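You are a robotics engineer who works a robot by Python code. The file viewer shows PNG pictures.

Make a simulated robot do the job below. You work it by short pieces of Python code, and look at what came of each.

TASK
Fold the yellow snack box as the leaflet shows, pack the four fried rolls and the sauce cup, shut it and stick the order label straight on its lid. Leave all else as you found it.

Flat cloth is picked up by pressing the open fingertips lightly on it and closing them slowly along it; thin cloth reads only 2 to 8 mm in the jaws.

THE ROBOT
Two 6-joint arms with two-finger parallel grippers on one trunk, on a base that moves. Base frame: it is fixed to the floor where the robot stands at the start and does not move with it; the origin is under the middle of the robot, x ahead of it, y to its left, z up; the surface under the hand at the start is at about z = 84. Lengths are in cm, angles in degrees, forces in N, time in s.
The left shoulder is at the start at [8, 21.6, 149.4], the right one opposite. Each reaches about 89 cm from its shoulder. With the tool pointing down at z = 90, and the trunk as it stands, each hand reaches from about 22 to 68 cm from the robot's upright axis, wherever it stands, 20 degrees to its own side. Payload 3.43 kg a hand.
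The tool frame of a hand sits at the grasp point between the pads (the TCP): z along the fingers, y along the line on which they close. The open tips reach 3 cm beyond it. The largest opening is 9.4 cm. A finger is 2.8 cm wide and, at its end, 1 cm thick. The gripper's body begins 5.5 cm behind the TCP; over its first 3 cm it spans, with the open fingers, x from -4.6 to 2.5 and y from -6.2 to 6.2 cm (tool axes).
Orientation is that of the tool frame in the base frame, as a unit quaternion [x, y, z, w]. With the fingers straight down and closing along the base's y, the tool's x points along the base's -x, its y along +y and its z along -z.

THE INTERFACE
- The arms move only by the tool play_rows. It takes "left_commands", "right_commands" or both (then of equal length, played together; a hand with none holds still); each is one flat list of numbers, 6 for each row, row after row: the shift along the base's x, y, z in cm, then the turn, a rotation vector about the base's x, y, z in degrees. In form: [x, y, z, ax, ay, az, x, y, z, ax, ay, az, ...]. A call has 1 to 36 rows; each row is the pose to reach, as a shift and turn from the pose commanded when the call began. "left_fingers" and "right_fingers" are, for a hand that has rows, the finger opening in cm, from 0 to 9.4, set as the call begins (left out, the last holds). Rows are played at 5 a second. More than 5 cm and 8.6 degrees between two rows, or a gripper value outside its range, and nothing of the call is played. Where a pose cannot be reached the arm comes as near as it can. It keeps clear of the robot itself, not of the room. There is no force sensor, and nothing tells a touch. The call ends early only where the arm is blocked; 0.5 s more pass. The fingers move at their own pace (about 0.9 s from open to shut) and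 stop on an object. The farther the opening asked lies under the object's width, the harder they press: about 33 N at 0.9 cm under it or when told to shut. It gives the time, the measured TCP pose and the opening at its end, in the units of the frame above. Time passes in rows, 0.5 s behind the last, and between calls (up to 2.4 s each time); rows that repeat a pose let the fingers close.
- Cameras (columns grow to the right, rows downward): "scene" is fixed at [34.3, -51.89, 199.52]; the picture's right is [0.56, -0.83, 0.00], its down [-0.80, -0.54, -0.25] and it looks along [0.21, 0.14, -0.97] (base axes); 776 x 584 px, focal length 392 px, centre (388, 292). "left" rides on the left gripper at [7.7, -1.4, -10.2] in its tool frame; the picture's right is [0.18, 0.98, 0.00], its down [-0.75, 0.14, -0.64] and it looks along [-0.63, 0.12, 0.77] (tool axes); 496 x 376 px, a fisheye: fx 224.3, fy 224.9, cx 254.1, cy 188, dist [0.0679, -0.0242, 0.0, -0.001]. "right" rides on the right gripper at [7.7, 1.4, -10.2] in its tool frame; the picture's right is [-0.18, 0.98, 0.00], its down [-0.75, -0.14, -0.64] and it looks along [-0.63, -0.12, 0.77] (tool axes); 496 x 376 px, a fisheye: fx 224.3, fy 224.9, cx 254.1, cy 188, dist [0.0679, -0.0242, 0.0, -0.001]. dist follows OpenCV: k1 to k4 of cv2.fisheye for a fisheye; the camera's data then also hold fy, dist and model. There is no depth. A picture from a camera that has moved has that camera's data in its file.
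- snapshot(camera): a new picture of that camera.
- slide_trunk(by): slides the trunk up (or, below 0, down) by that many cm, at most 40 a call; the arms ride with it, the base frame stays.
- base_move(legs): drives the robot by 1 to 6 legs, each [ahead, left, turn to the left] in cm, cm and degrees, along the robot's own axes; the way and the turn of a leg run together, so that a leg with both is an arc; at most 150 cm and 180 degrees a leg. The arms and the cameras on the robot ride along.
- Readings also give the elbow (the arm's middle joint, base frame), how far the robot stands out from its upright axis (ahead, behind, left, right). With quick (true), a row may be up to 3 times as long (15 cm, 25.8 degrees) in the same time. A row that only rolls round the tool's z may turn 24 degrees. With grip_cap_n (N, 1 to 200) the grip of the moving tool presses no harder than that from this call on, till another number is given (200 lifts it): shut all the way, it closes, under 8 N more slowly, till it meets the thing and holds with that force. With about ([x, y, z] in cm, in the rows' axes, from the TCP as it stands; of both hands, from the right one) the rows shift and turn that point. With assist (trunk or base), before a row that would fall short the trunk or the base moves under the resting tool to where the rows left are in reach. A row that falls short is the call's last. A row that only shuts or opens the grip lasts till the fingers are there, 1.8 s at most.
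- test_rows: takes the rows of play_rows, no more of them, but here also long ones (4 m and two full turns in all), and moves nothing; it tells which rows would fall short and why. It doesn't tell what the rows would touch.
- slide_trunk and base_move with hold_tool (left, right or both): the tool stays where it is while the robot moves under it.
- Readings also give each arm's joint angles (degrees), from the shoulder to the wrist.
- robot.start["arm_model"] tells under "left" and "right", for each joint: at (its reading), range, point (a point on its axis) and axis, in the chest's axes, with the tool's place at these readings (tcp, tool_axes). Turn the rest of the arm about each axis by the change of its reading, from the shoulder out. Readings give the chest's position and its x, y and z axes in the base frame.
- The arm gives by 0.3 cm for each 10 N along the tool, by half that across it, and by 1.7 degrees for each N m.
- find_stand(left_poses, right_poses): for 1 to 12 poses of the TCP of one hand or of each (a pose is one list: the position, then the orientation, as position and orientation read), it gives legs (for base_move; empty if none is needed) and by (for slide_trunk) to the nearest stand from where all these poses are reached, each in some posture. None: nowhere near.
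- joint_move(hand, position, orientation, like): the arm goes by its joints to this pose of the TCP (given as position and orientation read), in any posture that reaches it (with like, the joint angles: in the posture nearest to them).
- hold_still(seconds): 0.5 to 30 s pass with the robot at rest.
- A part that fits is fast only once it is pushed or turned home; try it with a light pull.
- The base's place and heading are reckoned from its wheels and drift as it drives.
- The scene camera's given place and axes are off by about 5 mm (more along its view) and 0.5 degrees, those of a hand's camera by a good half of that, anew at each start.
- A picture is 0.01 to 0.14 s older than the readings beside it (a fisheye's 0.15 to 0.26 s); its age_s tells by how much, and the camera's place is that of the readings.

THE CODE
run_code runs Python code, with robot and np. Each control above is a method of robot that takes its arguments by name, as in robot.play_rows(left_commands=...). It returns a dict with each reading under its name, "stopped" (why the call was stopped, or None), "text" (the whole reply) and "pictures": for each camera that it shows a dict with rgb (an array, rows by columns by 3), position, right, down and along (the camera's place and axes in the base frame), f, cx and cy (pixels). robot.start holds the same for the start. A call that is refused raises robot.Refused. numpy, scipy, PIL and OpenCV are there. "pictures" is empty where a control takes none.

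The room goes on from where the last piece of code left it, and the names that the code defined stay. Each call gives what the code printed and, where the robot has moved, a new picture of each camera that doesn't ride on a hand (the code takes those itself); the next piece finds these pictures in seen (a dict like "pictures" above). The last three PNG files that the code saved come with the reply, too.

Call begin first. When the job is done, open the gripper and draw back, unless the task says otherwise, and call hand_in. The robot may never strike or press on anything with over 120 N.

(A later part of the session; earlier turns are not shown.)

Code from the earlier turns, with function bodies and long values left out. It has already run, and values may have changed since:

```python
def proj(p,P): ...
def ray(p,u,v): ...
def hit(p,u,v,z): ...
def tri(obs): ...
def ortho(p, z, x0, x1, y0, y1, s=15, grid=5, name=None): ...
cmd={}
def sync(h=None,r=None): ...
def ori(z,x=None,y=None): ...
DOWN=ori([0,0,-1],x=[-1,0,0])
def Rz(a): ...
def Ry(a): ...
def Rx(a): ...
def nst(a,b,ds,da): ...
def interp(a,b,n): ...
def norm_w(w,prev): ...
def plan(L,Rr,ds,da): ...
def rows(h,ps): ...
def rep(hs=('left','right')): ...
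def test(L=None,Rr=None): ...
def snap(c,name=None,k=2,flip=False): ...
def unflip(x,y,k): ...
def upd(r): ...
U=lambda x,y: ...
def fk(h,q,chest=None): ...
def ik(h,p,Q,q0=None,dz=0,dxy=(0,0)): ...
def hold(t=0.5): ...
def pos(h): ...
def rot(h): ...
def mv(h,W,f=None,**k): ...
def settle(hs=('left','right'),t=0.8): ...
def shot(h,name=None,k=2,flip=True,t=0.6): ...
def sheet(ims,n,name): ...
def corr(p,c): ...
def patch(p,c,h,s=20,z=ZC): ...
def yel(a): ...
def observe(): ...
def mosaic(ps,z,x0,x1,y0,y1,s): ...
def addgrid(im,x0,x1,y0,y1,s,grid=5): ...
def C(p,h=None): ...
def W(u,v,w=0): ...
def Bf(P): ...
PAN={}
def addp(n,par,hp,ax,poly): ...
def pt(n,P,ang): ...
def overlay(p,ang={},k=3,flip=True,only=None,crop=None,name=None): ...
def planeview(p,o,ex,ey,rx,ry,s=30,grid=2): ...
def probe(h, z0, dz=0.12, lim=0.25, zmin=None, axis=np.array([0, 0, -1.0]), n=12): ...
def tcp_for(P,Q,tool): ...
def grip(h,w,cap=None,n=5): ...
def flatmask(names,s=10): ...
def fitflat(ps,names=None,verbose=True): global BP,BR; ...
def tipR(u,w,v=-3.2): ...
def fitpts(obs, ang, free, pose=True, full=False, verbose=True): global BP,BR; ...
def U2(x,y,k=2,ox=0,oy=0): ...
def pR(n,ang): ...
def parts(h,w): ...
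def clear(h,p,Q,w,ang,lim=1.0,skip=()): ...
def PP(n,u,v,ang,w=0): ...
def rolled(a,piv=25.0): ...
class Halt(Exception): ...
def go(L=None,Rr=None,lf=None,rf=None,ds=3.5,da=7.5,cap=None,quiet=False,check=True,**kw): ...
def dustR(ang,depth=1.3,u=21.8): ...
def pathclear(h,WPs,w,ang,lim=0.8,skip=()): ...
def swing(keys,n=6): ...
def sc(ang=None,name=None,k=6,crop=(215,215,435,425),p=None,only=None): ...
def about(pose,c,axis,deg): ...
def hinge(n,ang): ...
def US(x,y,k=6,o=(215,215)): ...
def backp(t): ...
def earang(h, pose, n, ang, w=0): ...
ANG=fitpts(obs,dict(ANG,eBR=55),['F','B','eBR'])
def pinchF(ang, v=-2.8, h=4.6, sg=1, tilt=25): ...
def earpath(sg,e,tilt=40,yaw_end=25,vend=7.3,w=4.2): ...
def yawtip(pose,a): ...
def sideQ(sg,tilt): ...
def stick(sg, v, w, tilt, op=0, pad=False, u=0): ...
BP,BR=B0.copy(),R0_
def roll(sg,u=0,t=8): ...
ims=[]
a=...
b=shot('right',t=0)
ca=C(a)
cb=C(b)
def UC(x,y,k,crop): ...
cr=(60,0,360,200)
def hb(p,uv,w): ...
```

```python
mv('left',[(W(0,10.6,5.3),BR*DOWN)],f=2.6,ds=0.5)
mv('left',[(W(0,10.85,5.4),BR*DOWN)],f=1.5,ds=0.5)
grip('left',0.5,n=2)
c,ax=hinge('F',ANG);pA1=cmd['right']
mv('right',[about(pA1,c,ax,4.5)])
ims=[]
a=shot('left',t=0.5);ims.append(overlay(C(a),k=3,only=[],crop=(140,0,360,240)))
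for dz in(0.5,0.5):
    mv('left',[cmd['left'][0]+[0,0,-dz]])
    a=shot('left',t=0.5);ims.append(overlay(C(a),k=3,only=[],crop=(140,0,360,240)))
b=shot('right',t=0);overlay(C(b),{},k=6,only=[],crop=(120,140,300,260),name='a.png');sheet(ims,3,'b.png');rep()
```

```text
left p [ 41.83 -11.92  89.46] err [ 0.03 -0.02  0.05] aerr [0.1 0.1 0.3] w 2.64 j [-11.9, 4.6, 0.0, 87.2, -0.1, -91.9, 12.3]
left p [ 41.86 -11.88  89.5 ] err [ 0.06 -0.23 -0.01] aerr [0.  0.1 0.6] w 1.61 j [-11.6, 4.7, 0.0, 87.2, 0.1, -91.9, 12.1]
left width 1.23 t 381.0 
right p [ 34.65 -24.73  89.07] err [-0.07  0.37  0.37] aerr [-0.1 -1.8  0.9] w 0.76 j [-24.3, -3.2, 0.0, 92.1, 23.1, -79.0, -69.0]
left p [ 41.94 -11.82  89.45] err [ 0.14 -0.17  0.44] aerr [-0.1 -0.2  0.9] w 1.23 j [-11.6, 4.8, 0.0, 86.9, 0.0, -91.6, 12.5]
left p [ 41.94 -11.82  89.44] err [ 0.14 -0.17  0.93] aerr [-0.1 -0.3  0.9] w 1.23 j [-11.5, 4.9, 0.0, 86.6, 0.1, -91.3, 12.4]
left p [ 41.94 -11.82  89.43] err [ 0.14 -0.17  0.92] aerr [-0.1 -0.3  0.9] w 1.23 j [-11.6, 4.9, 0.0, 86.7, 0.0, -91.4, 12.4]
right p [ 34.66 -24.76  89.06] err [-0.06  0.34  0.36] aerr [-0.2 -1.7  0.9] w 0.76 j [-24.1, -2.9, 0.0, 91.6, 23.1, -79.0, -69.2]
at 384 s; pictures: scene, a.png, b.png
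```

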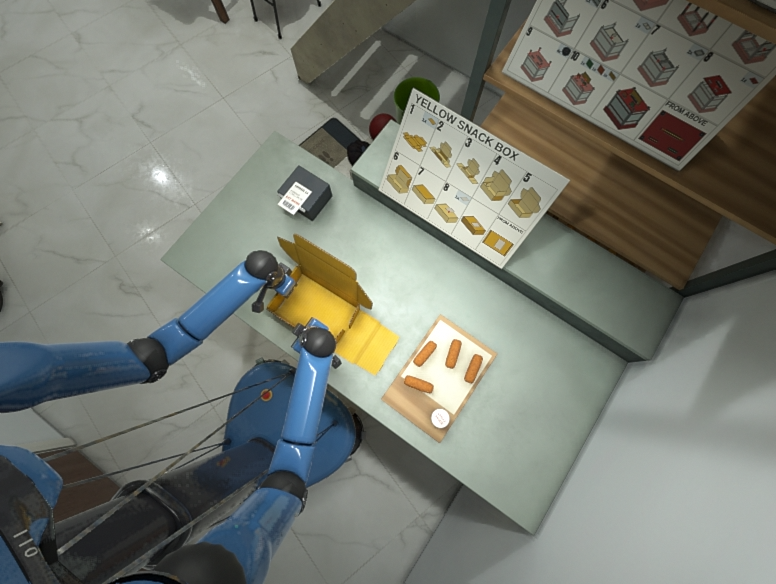

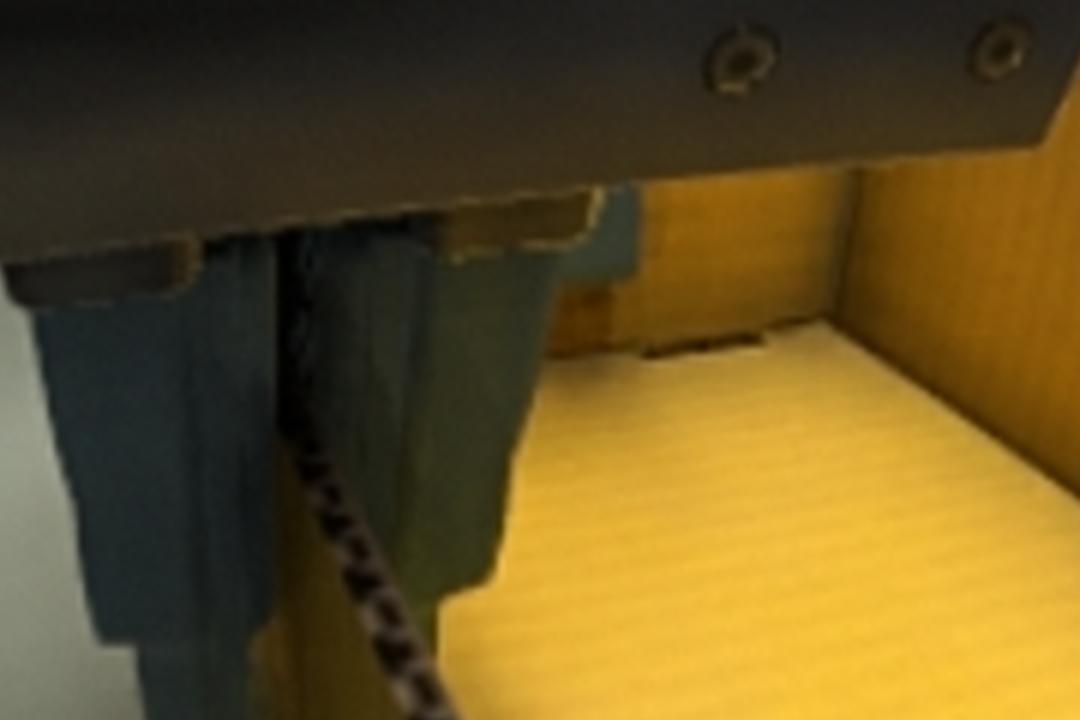

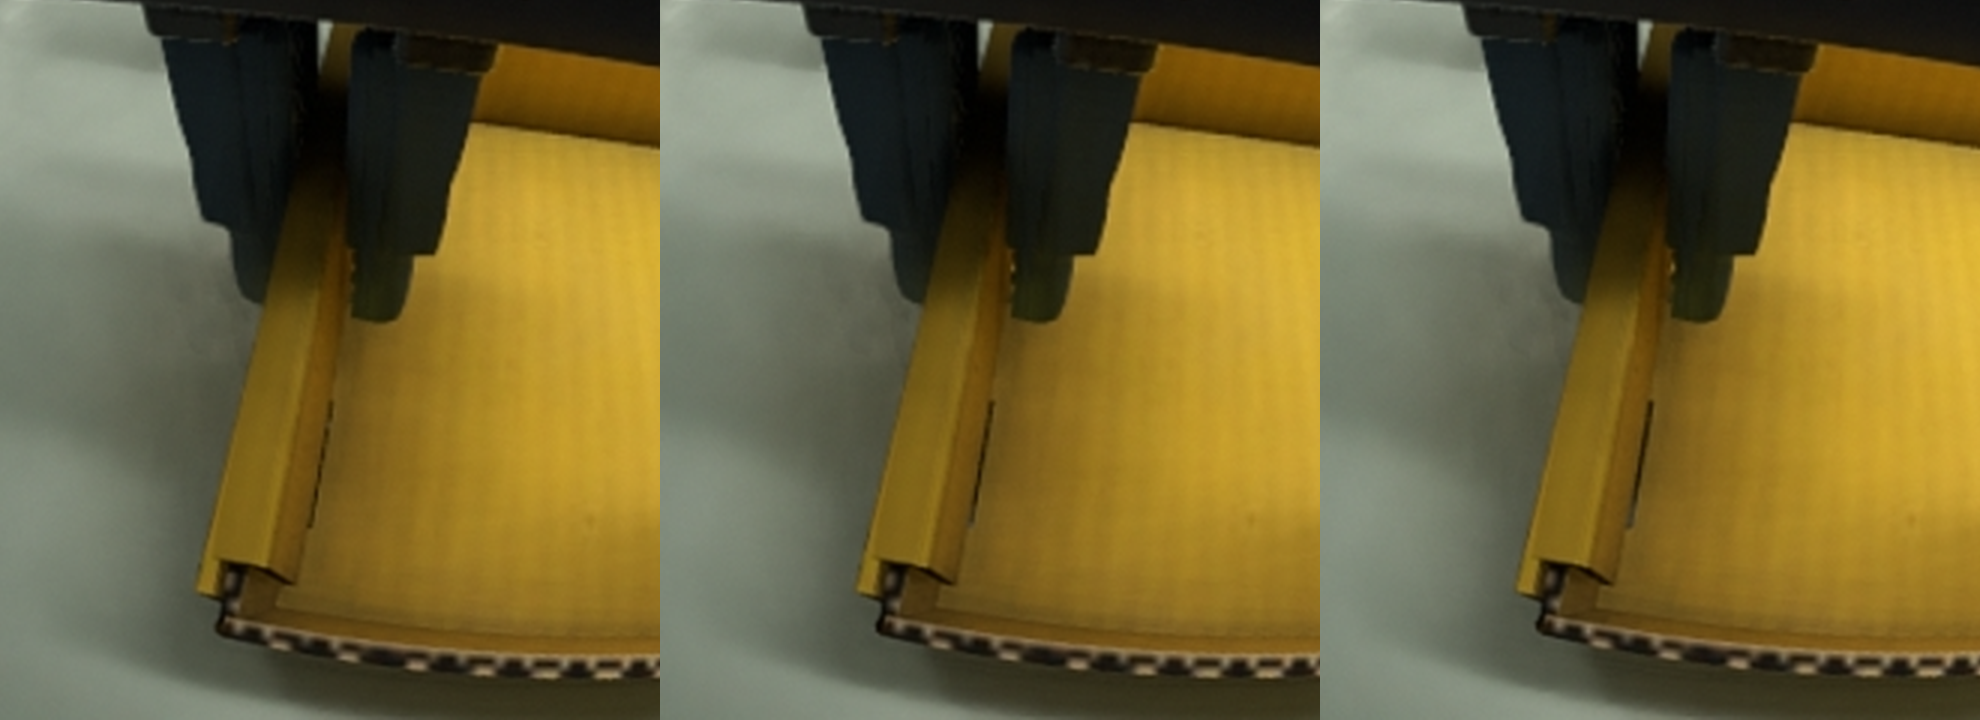

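```python
mv('left',[(W(0,10.8,5.2),BR*DOWN)]);mv('left',[(W(0,10.6,5.0),BR*DOWN)],f=3.0)
mv('right',[about(pA1,c,ax,6.5)])
a=shot('left');b=shot('right',t=0);ca=C(a);cb=C(b);rep()
overlay(ca,{},k=4,only=[],crop=(60,0,360,200),name='a.png');overlay(cb,{},k=6,only=[],crop=(120,140,300,260),name='b.png')
```

```text
left p [ 41.94 -11.82  89.43] err [ 0.14 -0.12  0.12] aerr [-0.1 -0.3  0.9] w 1.23 j [-11.6, 4.6, 0.0, 87.3, 0.0, -91.6, 12.5]
left p [ 41.87 -11.88  89.24] err [0.07 0.02 0.13] aerr [ 0.  -0.3  0.5] w 2.96 j [-11.8, 4.6, 0.0, 86.7, 0.0, -91.0, 12.3]
right p [ 34.78 -24.88  89.21] err [-0.1   0.22  0.52] aerr [-0.1 -0.8  0.2] w 0.71 j [-23.3, -1.7, 0.0, 90.3, 24.2, -81.6, -68.5]
left p [ 41.87 -11.9   89.17] err [0.07 0.   0.06] aerr [-0.2 -0.3  0.5] w 2.96 j [-11.8, 4.6, 0.0, 86.7, 0.0, -90.9, 12.2]
right p [ 34.77 -24.88  89.21] err [-0.11  0.22  0.52] aerr [-0.1 -0.8  0.2] w 0.71 j [-23.2, -1.6, 0.0, 90.3, 24.2, -81.6, -68.5]
at 386 s; pictures: scene, a.png, b.png
```

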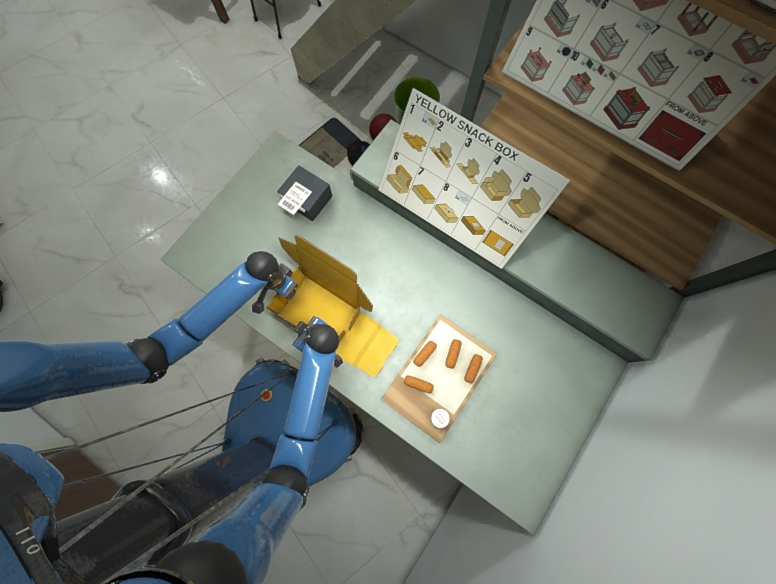

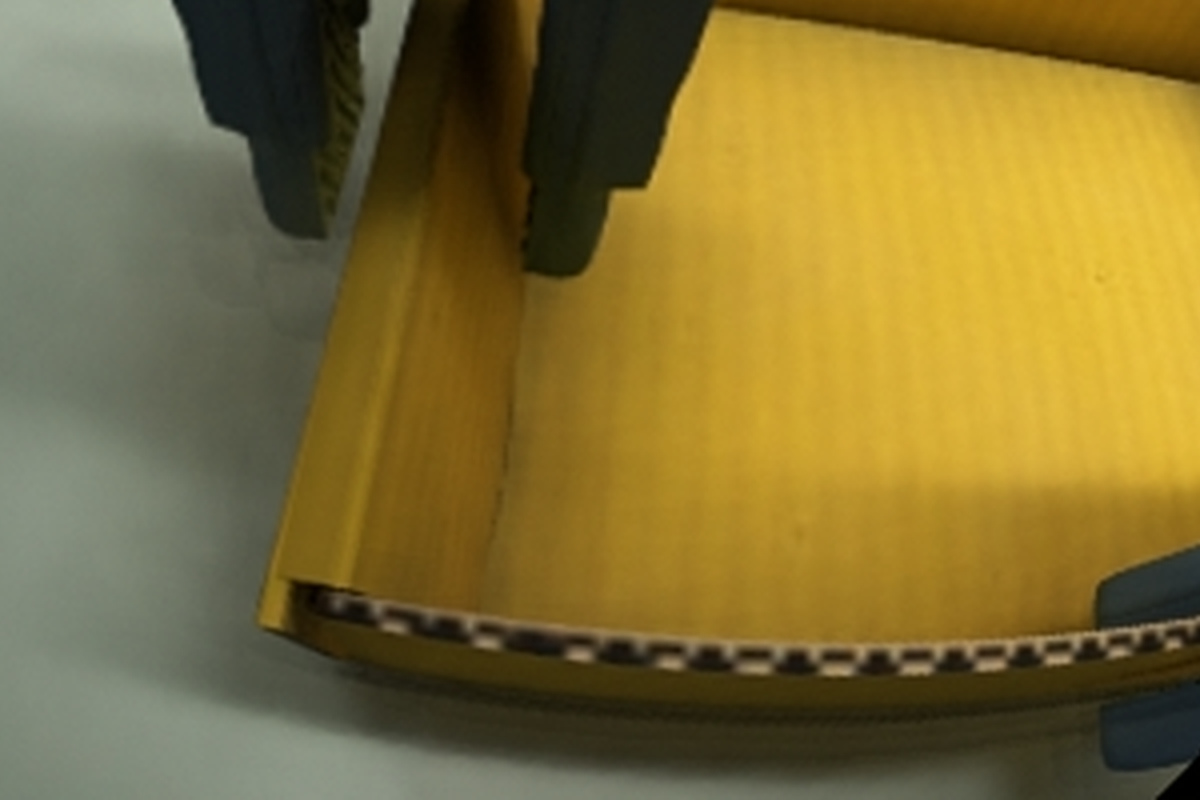

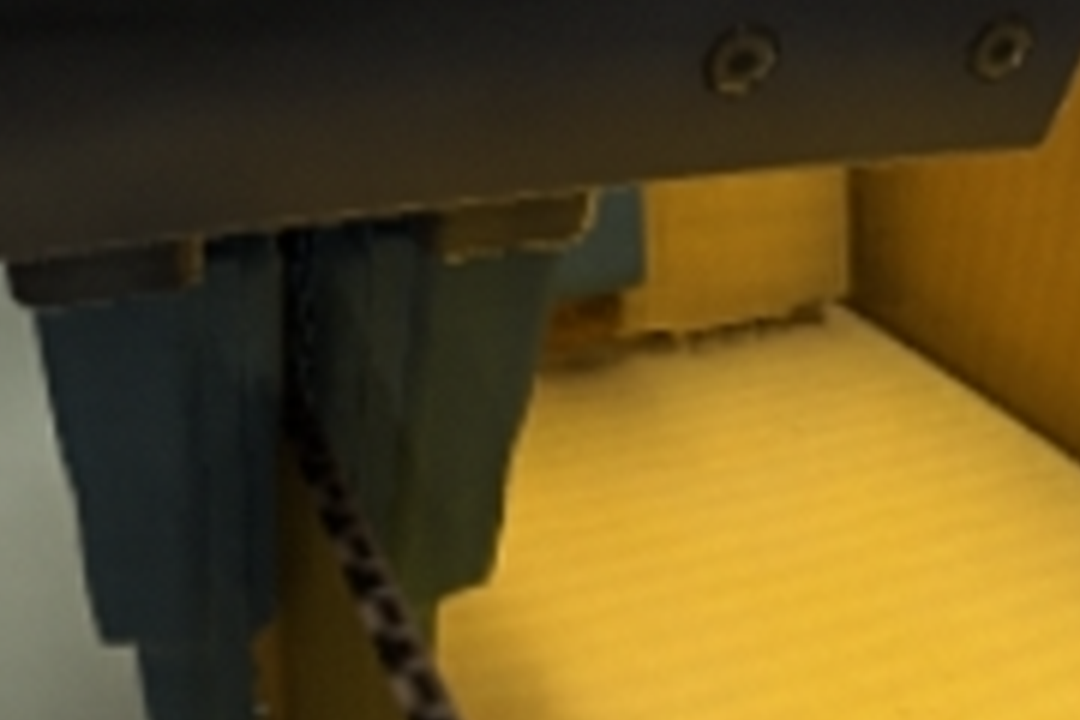

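```python
mv('right',[about(pA1,c,ax,5.3)])
mv('left',[(W(0,10.75,4.5),BR*DOWN)],f=2.0,ds=0.3)
mv('left',[(W(0,10.85,4.0),BR*DOWN)],f=1.5,ds=0.3)
grip('left',0,n=4)
ims=[]
a=shot('left',t=0.5);ims.append(overlay(C(a),k=3,only=[],crop=(140,0,360,240)));b=shot('right',t=0);im2=[overlay(C(b),{},k=5,only=[],crop=(120,140,300,260))]
for op in(1.7,3.0):
    grip('left',op,n=2);a=shot('left',t=0.7);ims.append(overlay(C(a),k=3,only=[],crop=(140,0,360,240)))
b=shot('right',t=0);sheet(im2+[overlay(C(b),{},k=5,only=[],crop=(120,140,300,260))],2,'a.png');sheet(ims,3,'b.png');rep()
```

```text
right p [ 34.74 -25.01  89.18] err [-0.04  0.09  0.48] aerr [-0.  -0.7  0.3] w 0.71 j [-23.6, -2.4, 0.0, 91.1, 23.8, -80.6, -68.5]
left p [ 41.86 -11.89  88.72] err [ 0.06 -0.14  0.11] aerr [-0.1 -0.2  0.5] w 2.03 j [-11.5, 4.6, 0.0, 85.9, 0.2, -90.2, 11.9]
left p [ 41.93 -11.88  88.41] err [ 0.13 -0.23  0.3 ] aerr [ 0.  -0.1  0.3] w 1.66 j [-11.6, 5.0, 0.0, 84.7, 0.1, -89.6, 11.9]
left width 1.25 t 390.0 
left width 1.83 t 391.9 
left width 3.0 t 393.6 
left p [ 41.9  -11.61  88.15] err [0.1  0.04 0.04] aerr [ 0.  -0.1  0.3] w 3.0 j [-11.4, 4.7, 0.0, 84.8, 0.0, -89.2, 11.8]
right p [ 34.74 -24.95  89.28] err [-0.04  0.15  0.58] aerr [-0.1 -0.6  0.3] w 0.71 j [-23.7, -2.3, 0.0, 91.1, 23.7, -80.6, -68.4]
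at 394 s; pictures: scene, a.png, b.png
```

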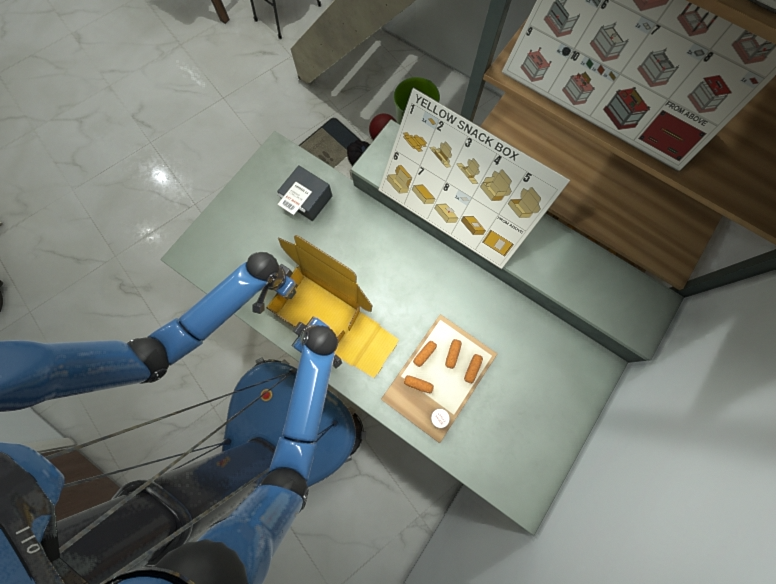

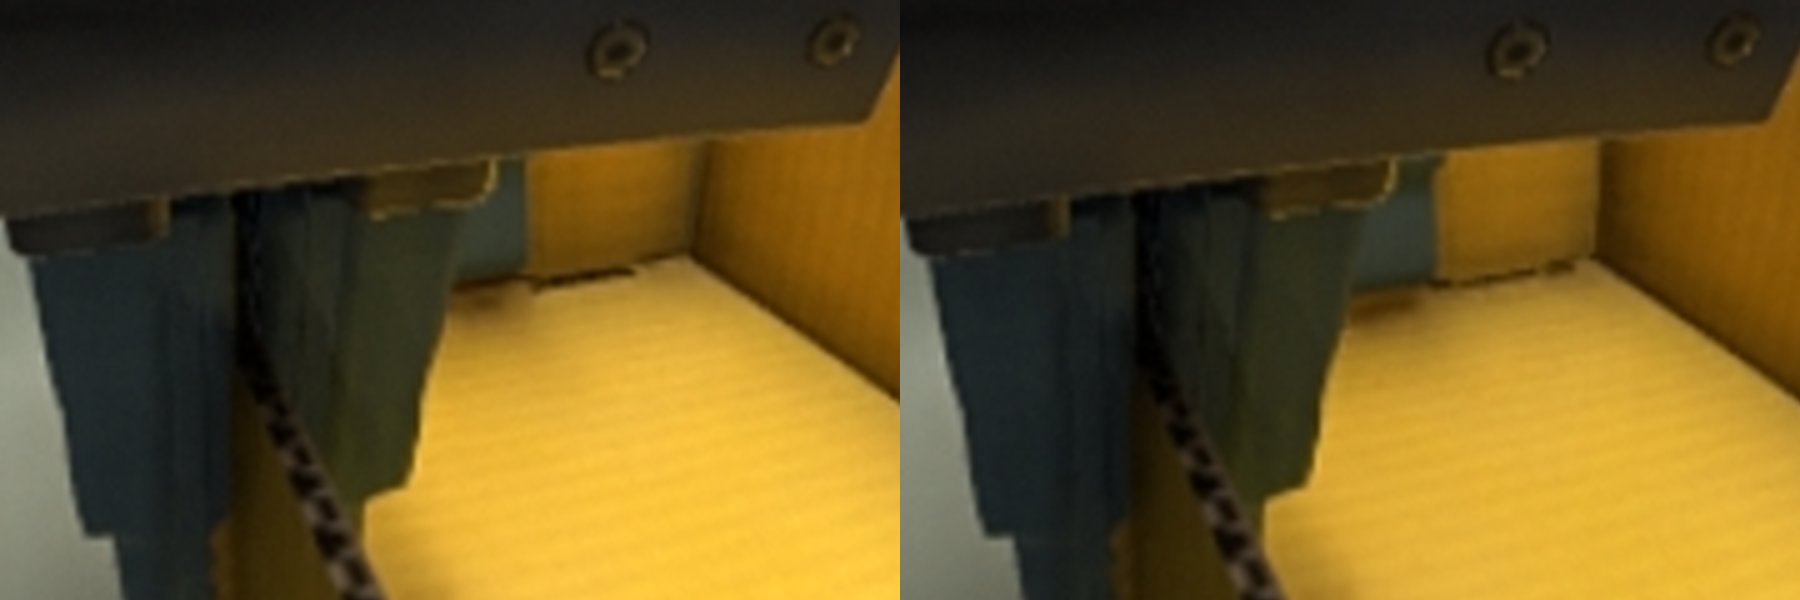

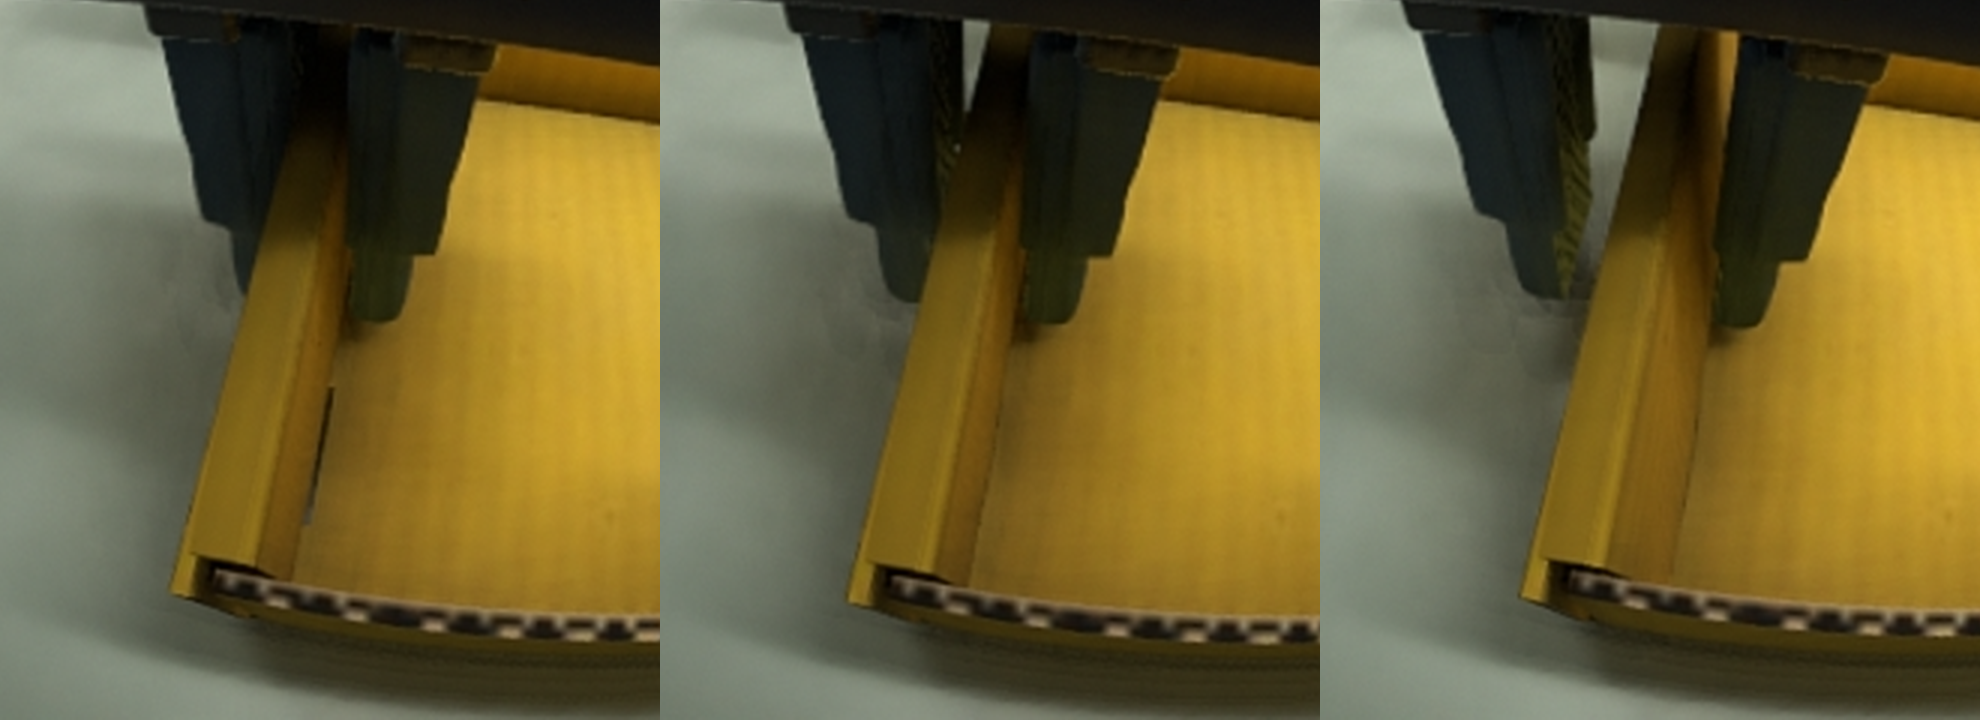

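```python
mv('left',[(W(0,9.9,4.6),BR*DOWN)],f=5);mv('left',[(W(0,9.2,6),BR*DOWN)],f=7.5)
mv('left',[W(0,9.2,12.5)],ds=1.5)
a0=shot('left')
Q=BR*Rz(-5)*Ry(-42)*DOWN
mv('left',[(W(-4,12,14),BR*Ry(-20)*DOWN),(W(-9,13,11.5),Q)],f=9.4)
a=shot('left');b=shot('right',t=0)
overlay(C(a0),{},k=3,only=[],crop=(60,0,400,220),name='a.png');overlay(C(a),{},k=6,only=[],crop=(150,30,370,210),name='b.png');overlay(C(b),{},k=5,only=[],crop=(120,140,300,260),name='c.png')
```

```text
left p [ 41.97 -12.55  88.79] err [0.17 0.05 0.08] aerr [ 0.  -0.2  0.3] w 5.01 j [-12.8, 4.9, 0.0, 85.8, 0.0, -90.4, 13.2]
left p [ 42.   -13.14  90.09] err [ 0.2   0.16 -0.02] aerr [ 0.  -0.2  0.3] w 7.52 j [-13.7, 5.0, 0.0, 88.0, 0.0, -92.7, 14.1]
left p [ 41.81 -13.27  96.79] err [0.01 0.03 0.18] aerr [ 0.  -0.2  0.3] w 7.52 j [-13.8, 5.3, 0.0, 99.4, 0.0, -104.4, 14.2]
left p [32.82 -9.44 95.81] err [0.02 0.06 0.2 ] aerr [-0.3 -0.1  0.2] w 9.41 j [-15.7, -32.0, 0.0, 119.8, -9.8, -46.6, 15.0]
at 401 s; pictures: scene, a.png, b.png, c.png
```

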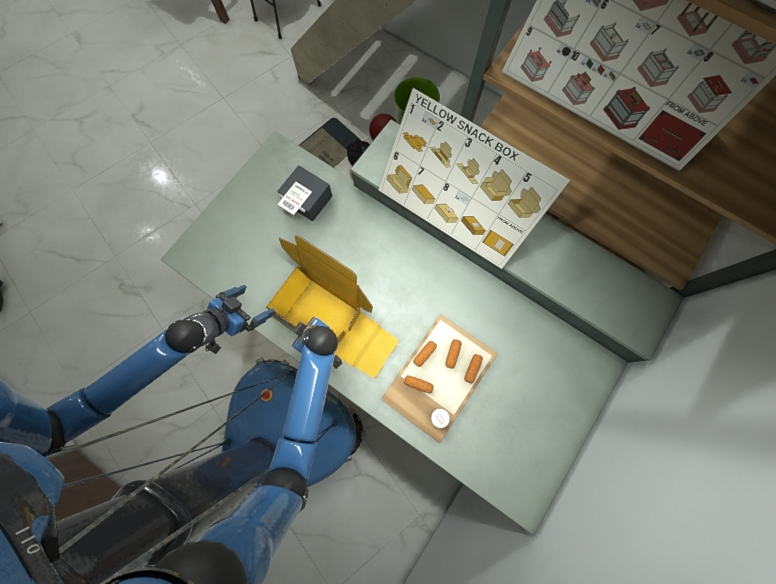

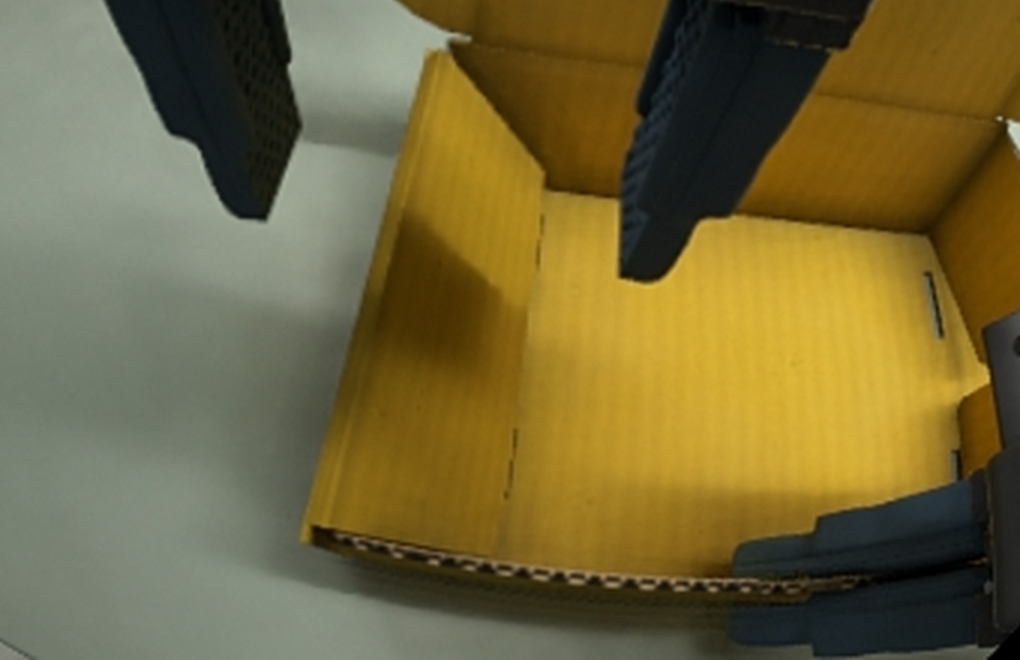

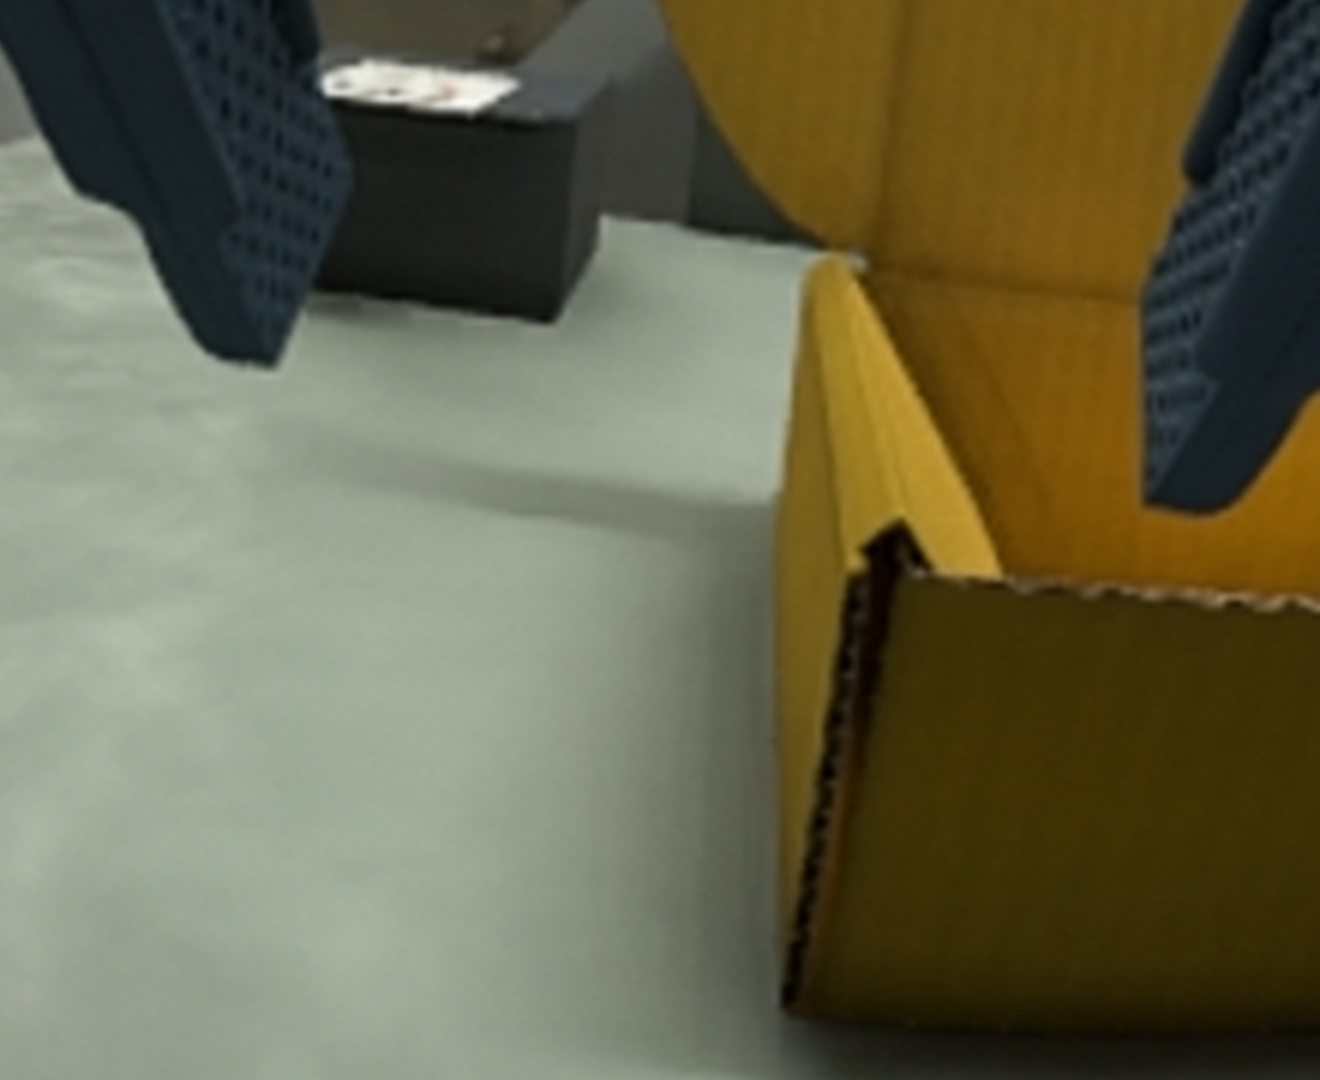

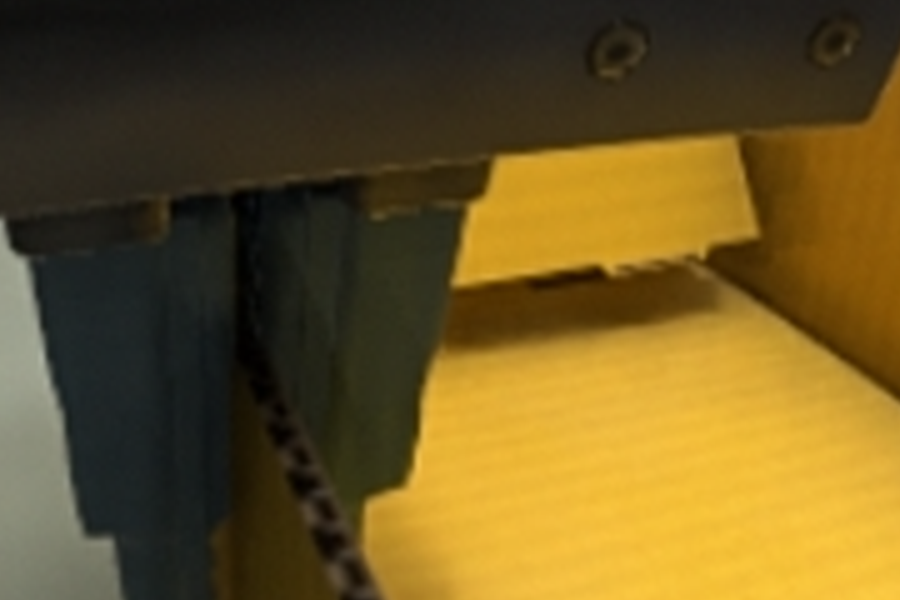

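```python
import inspect
rep()
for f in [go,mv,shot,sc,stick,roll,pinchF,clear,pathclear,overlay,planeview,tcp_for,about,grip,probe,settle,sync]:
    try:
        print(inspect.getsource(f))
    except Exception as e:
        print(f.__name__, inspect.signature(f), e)
print(ANG, BP, BR.as_rotvec())
print(PAN)
```

```text
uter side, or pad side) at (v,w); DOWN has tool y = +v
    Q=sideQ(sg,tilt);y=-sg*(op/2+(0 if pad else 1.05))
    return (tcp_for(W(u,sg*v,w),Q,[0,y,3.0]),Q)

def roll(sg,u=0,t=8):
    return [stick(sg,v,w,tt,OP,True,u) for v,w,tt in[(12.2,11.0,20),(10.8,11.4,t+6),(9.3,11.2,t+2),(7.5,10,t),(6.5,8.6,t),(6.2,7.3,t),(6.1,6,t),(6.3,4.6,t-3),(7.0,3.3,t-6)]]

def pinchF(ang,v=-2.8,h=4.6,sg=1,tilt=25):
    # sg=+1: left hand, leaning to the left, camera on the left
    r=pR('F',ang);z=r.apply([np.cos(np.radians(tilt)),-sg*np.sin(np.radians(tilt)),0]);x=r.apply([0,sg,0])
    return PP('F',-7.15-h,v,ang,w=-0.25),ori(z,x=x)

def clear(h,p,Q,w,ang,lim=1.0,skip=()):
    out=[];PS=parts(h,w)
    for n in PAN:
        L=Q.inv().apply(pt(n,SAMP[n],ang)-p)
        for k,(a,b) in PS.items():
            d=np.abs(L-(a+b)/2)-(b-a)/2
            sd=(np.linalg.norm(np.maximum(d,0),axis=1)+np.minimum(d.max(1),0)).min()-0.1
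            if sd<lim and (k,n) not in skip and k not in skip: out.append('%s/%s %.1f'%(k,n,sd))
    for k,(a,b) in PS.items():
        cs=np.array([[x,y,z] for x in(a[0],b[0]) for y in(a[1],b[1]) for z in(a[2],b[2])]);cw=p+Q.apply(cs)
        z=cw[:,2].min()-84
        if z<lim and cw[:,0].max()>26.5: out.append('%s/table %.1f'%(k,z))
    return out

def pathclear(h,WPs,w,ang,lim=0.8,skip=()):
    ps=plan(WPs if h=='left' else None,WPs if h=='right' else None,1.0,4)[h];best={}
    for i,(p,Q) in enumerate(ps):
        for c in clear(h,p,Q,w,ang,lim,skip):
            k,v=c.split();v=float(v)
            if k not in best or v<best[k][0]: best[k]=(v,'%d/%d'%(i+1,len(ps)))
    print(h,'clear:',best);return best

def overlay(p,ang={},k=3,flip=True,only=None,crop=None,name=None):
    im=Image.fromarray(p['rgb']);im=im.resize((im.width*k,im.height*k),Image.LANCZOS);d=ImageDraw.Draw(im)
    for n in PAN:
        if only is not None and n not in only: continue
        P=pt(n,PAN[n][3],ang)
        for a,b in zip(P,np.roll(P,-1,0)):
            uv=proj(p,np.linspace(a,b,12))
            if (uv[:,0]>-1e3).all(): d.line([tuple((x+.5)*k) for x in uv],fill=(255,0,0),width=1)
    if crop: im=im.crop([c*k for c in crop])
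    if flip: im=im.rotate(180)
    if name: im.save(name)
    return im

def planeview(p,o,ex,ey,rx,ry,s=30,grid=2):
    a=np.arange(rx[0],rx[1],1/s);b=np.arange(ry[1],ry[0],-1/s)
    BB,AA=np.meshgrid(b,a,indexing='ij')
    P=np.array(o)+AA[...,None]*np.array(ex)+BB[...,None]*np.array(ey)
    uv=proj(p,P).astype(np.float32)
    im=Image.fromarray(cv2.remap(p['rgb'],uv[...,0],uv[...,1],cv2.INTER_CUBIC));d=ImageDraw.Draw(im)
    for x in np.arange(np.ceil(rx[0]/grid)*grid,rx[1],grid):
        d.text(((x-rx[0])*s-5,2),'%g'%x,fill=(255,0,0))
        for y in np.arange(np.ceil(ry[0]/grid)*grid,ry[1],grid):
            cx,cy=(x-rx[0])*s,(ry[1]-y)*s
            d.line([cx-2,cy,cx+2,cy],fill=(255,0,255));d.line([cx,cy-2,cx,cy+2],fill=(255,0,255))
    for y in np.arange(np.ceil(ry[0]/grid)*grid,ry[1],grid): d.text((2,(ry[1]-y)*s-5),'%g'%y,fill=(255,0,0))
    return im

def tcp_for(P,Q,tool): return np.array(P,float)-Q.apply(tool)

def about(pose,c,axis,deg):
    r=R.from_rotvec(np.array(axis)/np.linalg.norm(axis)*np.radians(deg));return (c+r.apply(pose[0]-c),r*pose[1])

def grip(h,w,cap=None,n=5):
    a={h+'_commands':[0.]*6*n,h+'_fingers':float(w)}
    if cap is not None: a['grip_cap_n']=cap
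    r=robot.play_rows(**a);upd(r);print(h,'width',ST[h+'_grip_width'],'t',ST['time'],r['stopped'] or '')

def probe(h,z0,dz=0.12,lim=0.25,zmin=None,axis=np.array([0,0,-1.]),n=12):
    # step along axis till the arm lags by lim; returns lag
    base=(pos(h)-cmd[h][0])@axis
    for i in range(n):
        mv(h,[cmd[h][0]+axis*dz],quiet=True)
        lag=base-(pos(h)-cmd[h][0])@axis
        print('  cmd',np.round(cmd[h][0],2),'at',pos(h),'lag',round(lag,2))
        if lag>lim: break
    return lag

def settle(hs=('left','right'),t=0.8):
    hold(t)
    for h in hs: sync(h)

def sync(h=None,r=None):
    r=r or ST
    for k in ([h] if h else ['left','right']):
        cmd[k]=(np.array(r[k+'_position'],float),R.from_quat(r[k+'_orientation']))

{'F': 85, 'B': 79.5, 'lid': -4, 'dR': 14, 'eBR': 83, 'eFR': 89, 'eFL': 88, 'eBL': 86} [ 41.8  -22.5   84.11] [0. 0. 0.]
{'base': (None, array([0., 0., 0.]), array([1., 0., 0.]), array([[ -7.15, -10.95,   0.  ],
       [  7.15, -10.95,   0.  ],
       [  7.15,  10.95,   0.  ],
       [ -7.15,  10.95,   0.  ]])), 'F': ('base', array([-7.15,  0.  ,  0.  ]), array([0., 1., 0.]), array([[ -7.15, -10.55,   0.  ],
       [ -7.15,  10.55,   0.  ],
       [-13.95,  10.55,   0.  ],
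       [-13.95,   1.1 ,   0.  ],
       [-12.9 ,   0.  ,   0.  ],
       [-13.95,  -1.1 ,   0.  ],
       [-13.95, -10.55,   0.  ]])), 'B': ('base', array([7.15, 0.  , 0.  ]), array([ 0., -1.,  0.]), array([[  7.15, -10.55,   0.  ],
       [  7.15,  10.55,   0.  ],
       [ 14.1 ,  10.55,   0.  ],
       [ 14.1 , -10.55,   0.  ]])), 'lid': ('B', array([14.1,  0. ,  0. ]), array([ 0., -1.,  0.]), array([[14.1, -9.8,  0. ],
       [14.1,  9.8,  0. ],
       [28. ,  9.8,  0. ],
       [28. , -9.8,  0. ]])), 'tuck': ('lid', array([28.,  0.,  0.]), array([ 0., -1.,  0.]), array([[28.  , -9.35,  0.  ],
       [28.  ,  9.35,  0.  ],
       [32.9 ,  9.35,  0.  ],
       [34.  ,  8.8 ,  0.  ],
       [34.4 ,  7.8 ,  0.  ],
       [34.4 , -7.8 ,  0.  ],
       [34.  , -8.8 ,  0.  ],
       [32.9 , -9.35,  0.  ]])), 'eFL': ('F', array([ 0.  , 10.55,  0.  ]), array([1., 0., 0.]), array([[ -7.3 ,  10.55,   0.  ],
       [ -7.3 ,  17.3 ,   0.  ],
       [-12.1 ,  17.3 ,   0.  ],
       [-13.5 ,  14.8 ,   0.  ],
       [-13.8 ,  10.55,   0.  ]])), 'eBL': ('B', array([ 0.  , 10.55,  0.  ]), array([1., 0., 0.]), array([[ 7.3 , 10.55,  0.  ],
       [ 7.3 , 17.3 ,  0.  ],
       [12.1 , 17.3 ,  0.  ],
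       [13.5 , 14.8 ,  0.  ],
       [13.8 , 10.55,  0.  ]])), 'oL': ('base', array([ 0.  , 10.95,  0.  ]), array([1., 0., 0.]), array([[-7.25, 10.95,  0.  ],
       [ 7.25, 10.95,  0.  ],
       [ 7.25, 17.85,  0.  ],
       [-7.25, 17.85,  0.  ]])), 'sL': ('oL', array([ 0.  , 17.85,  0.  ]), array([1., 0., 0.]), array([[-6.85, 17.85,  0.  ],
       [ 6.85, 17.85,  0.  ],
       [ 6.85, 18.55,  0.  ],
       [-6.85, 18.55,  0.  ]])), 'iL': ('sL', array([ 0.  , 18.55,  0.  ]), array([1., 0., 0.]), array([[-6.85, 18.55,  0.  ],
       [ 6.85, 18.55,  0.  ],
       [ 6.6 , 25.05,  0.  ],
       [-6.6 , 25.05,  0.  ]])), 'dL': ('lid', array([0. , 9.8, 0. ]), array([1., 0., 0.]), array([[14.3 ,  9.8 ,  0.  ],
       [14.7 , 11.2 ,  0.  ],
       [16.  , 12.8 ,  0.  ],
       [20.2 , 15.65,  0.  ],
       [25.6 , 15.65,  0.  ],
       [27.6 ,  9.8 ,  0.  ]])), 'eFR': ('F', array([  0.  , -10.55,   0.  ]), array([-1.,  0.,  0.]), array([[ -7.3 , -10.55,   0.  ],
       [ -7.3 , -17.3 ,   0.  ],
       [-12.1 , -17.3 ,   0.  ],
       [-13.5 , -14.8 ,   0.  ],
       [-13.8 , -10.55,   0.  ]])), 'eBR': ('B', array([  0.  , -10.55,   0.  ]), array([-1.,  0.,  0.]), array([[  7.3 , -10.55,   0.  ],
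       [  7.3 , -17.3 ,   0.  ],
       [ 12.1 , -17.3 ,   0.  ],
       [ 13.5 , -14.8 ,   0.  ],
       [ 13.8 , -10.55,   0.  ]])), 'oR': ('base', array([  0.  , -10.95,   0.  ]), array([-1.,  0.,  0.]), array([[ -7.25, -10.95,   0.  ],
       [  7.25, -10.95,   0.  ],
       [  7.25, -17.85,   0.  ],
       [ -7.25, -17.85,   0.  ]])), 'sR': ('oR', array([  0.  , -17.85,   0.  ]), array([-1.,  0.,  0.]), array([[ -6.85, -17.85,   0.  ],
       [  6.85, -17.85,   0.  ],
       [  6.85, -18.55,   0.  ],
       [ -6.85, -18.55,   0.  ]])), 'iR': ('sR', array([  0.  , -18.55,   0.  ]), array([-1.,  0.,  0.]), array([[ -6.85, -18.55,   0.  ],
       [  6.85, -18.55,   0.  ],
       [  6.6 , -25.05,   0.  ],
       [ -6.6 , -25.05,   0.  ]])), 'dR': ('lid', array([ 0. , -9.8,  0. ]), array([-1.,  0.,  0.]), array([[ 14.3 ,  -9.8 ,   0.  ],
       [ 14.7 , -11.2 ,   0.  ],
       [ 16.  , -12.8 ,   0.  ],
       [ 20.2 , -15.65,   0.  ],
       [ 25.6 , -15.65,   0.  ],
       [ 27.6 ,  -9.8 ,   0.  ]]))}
at 401 s; pictures: none, as the robot has not moved
```

```python
pl=shot('left','l.png');pr=shot('right','r.png')
sc(ANG,'s.png')
```

```text
at 402 s; pictures: scene, l.png, r.png, s.png
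```

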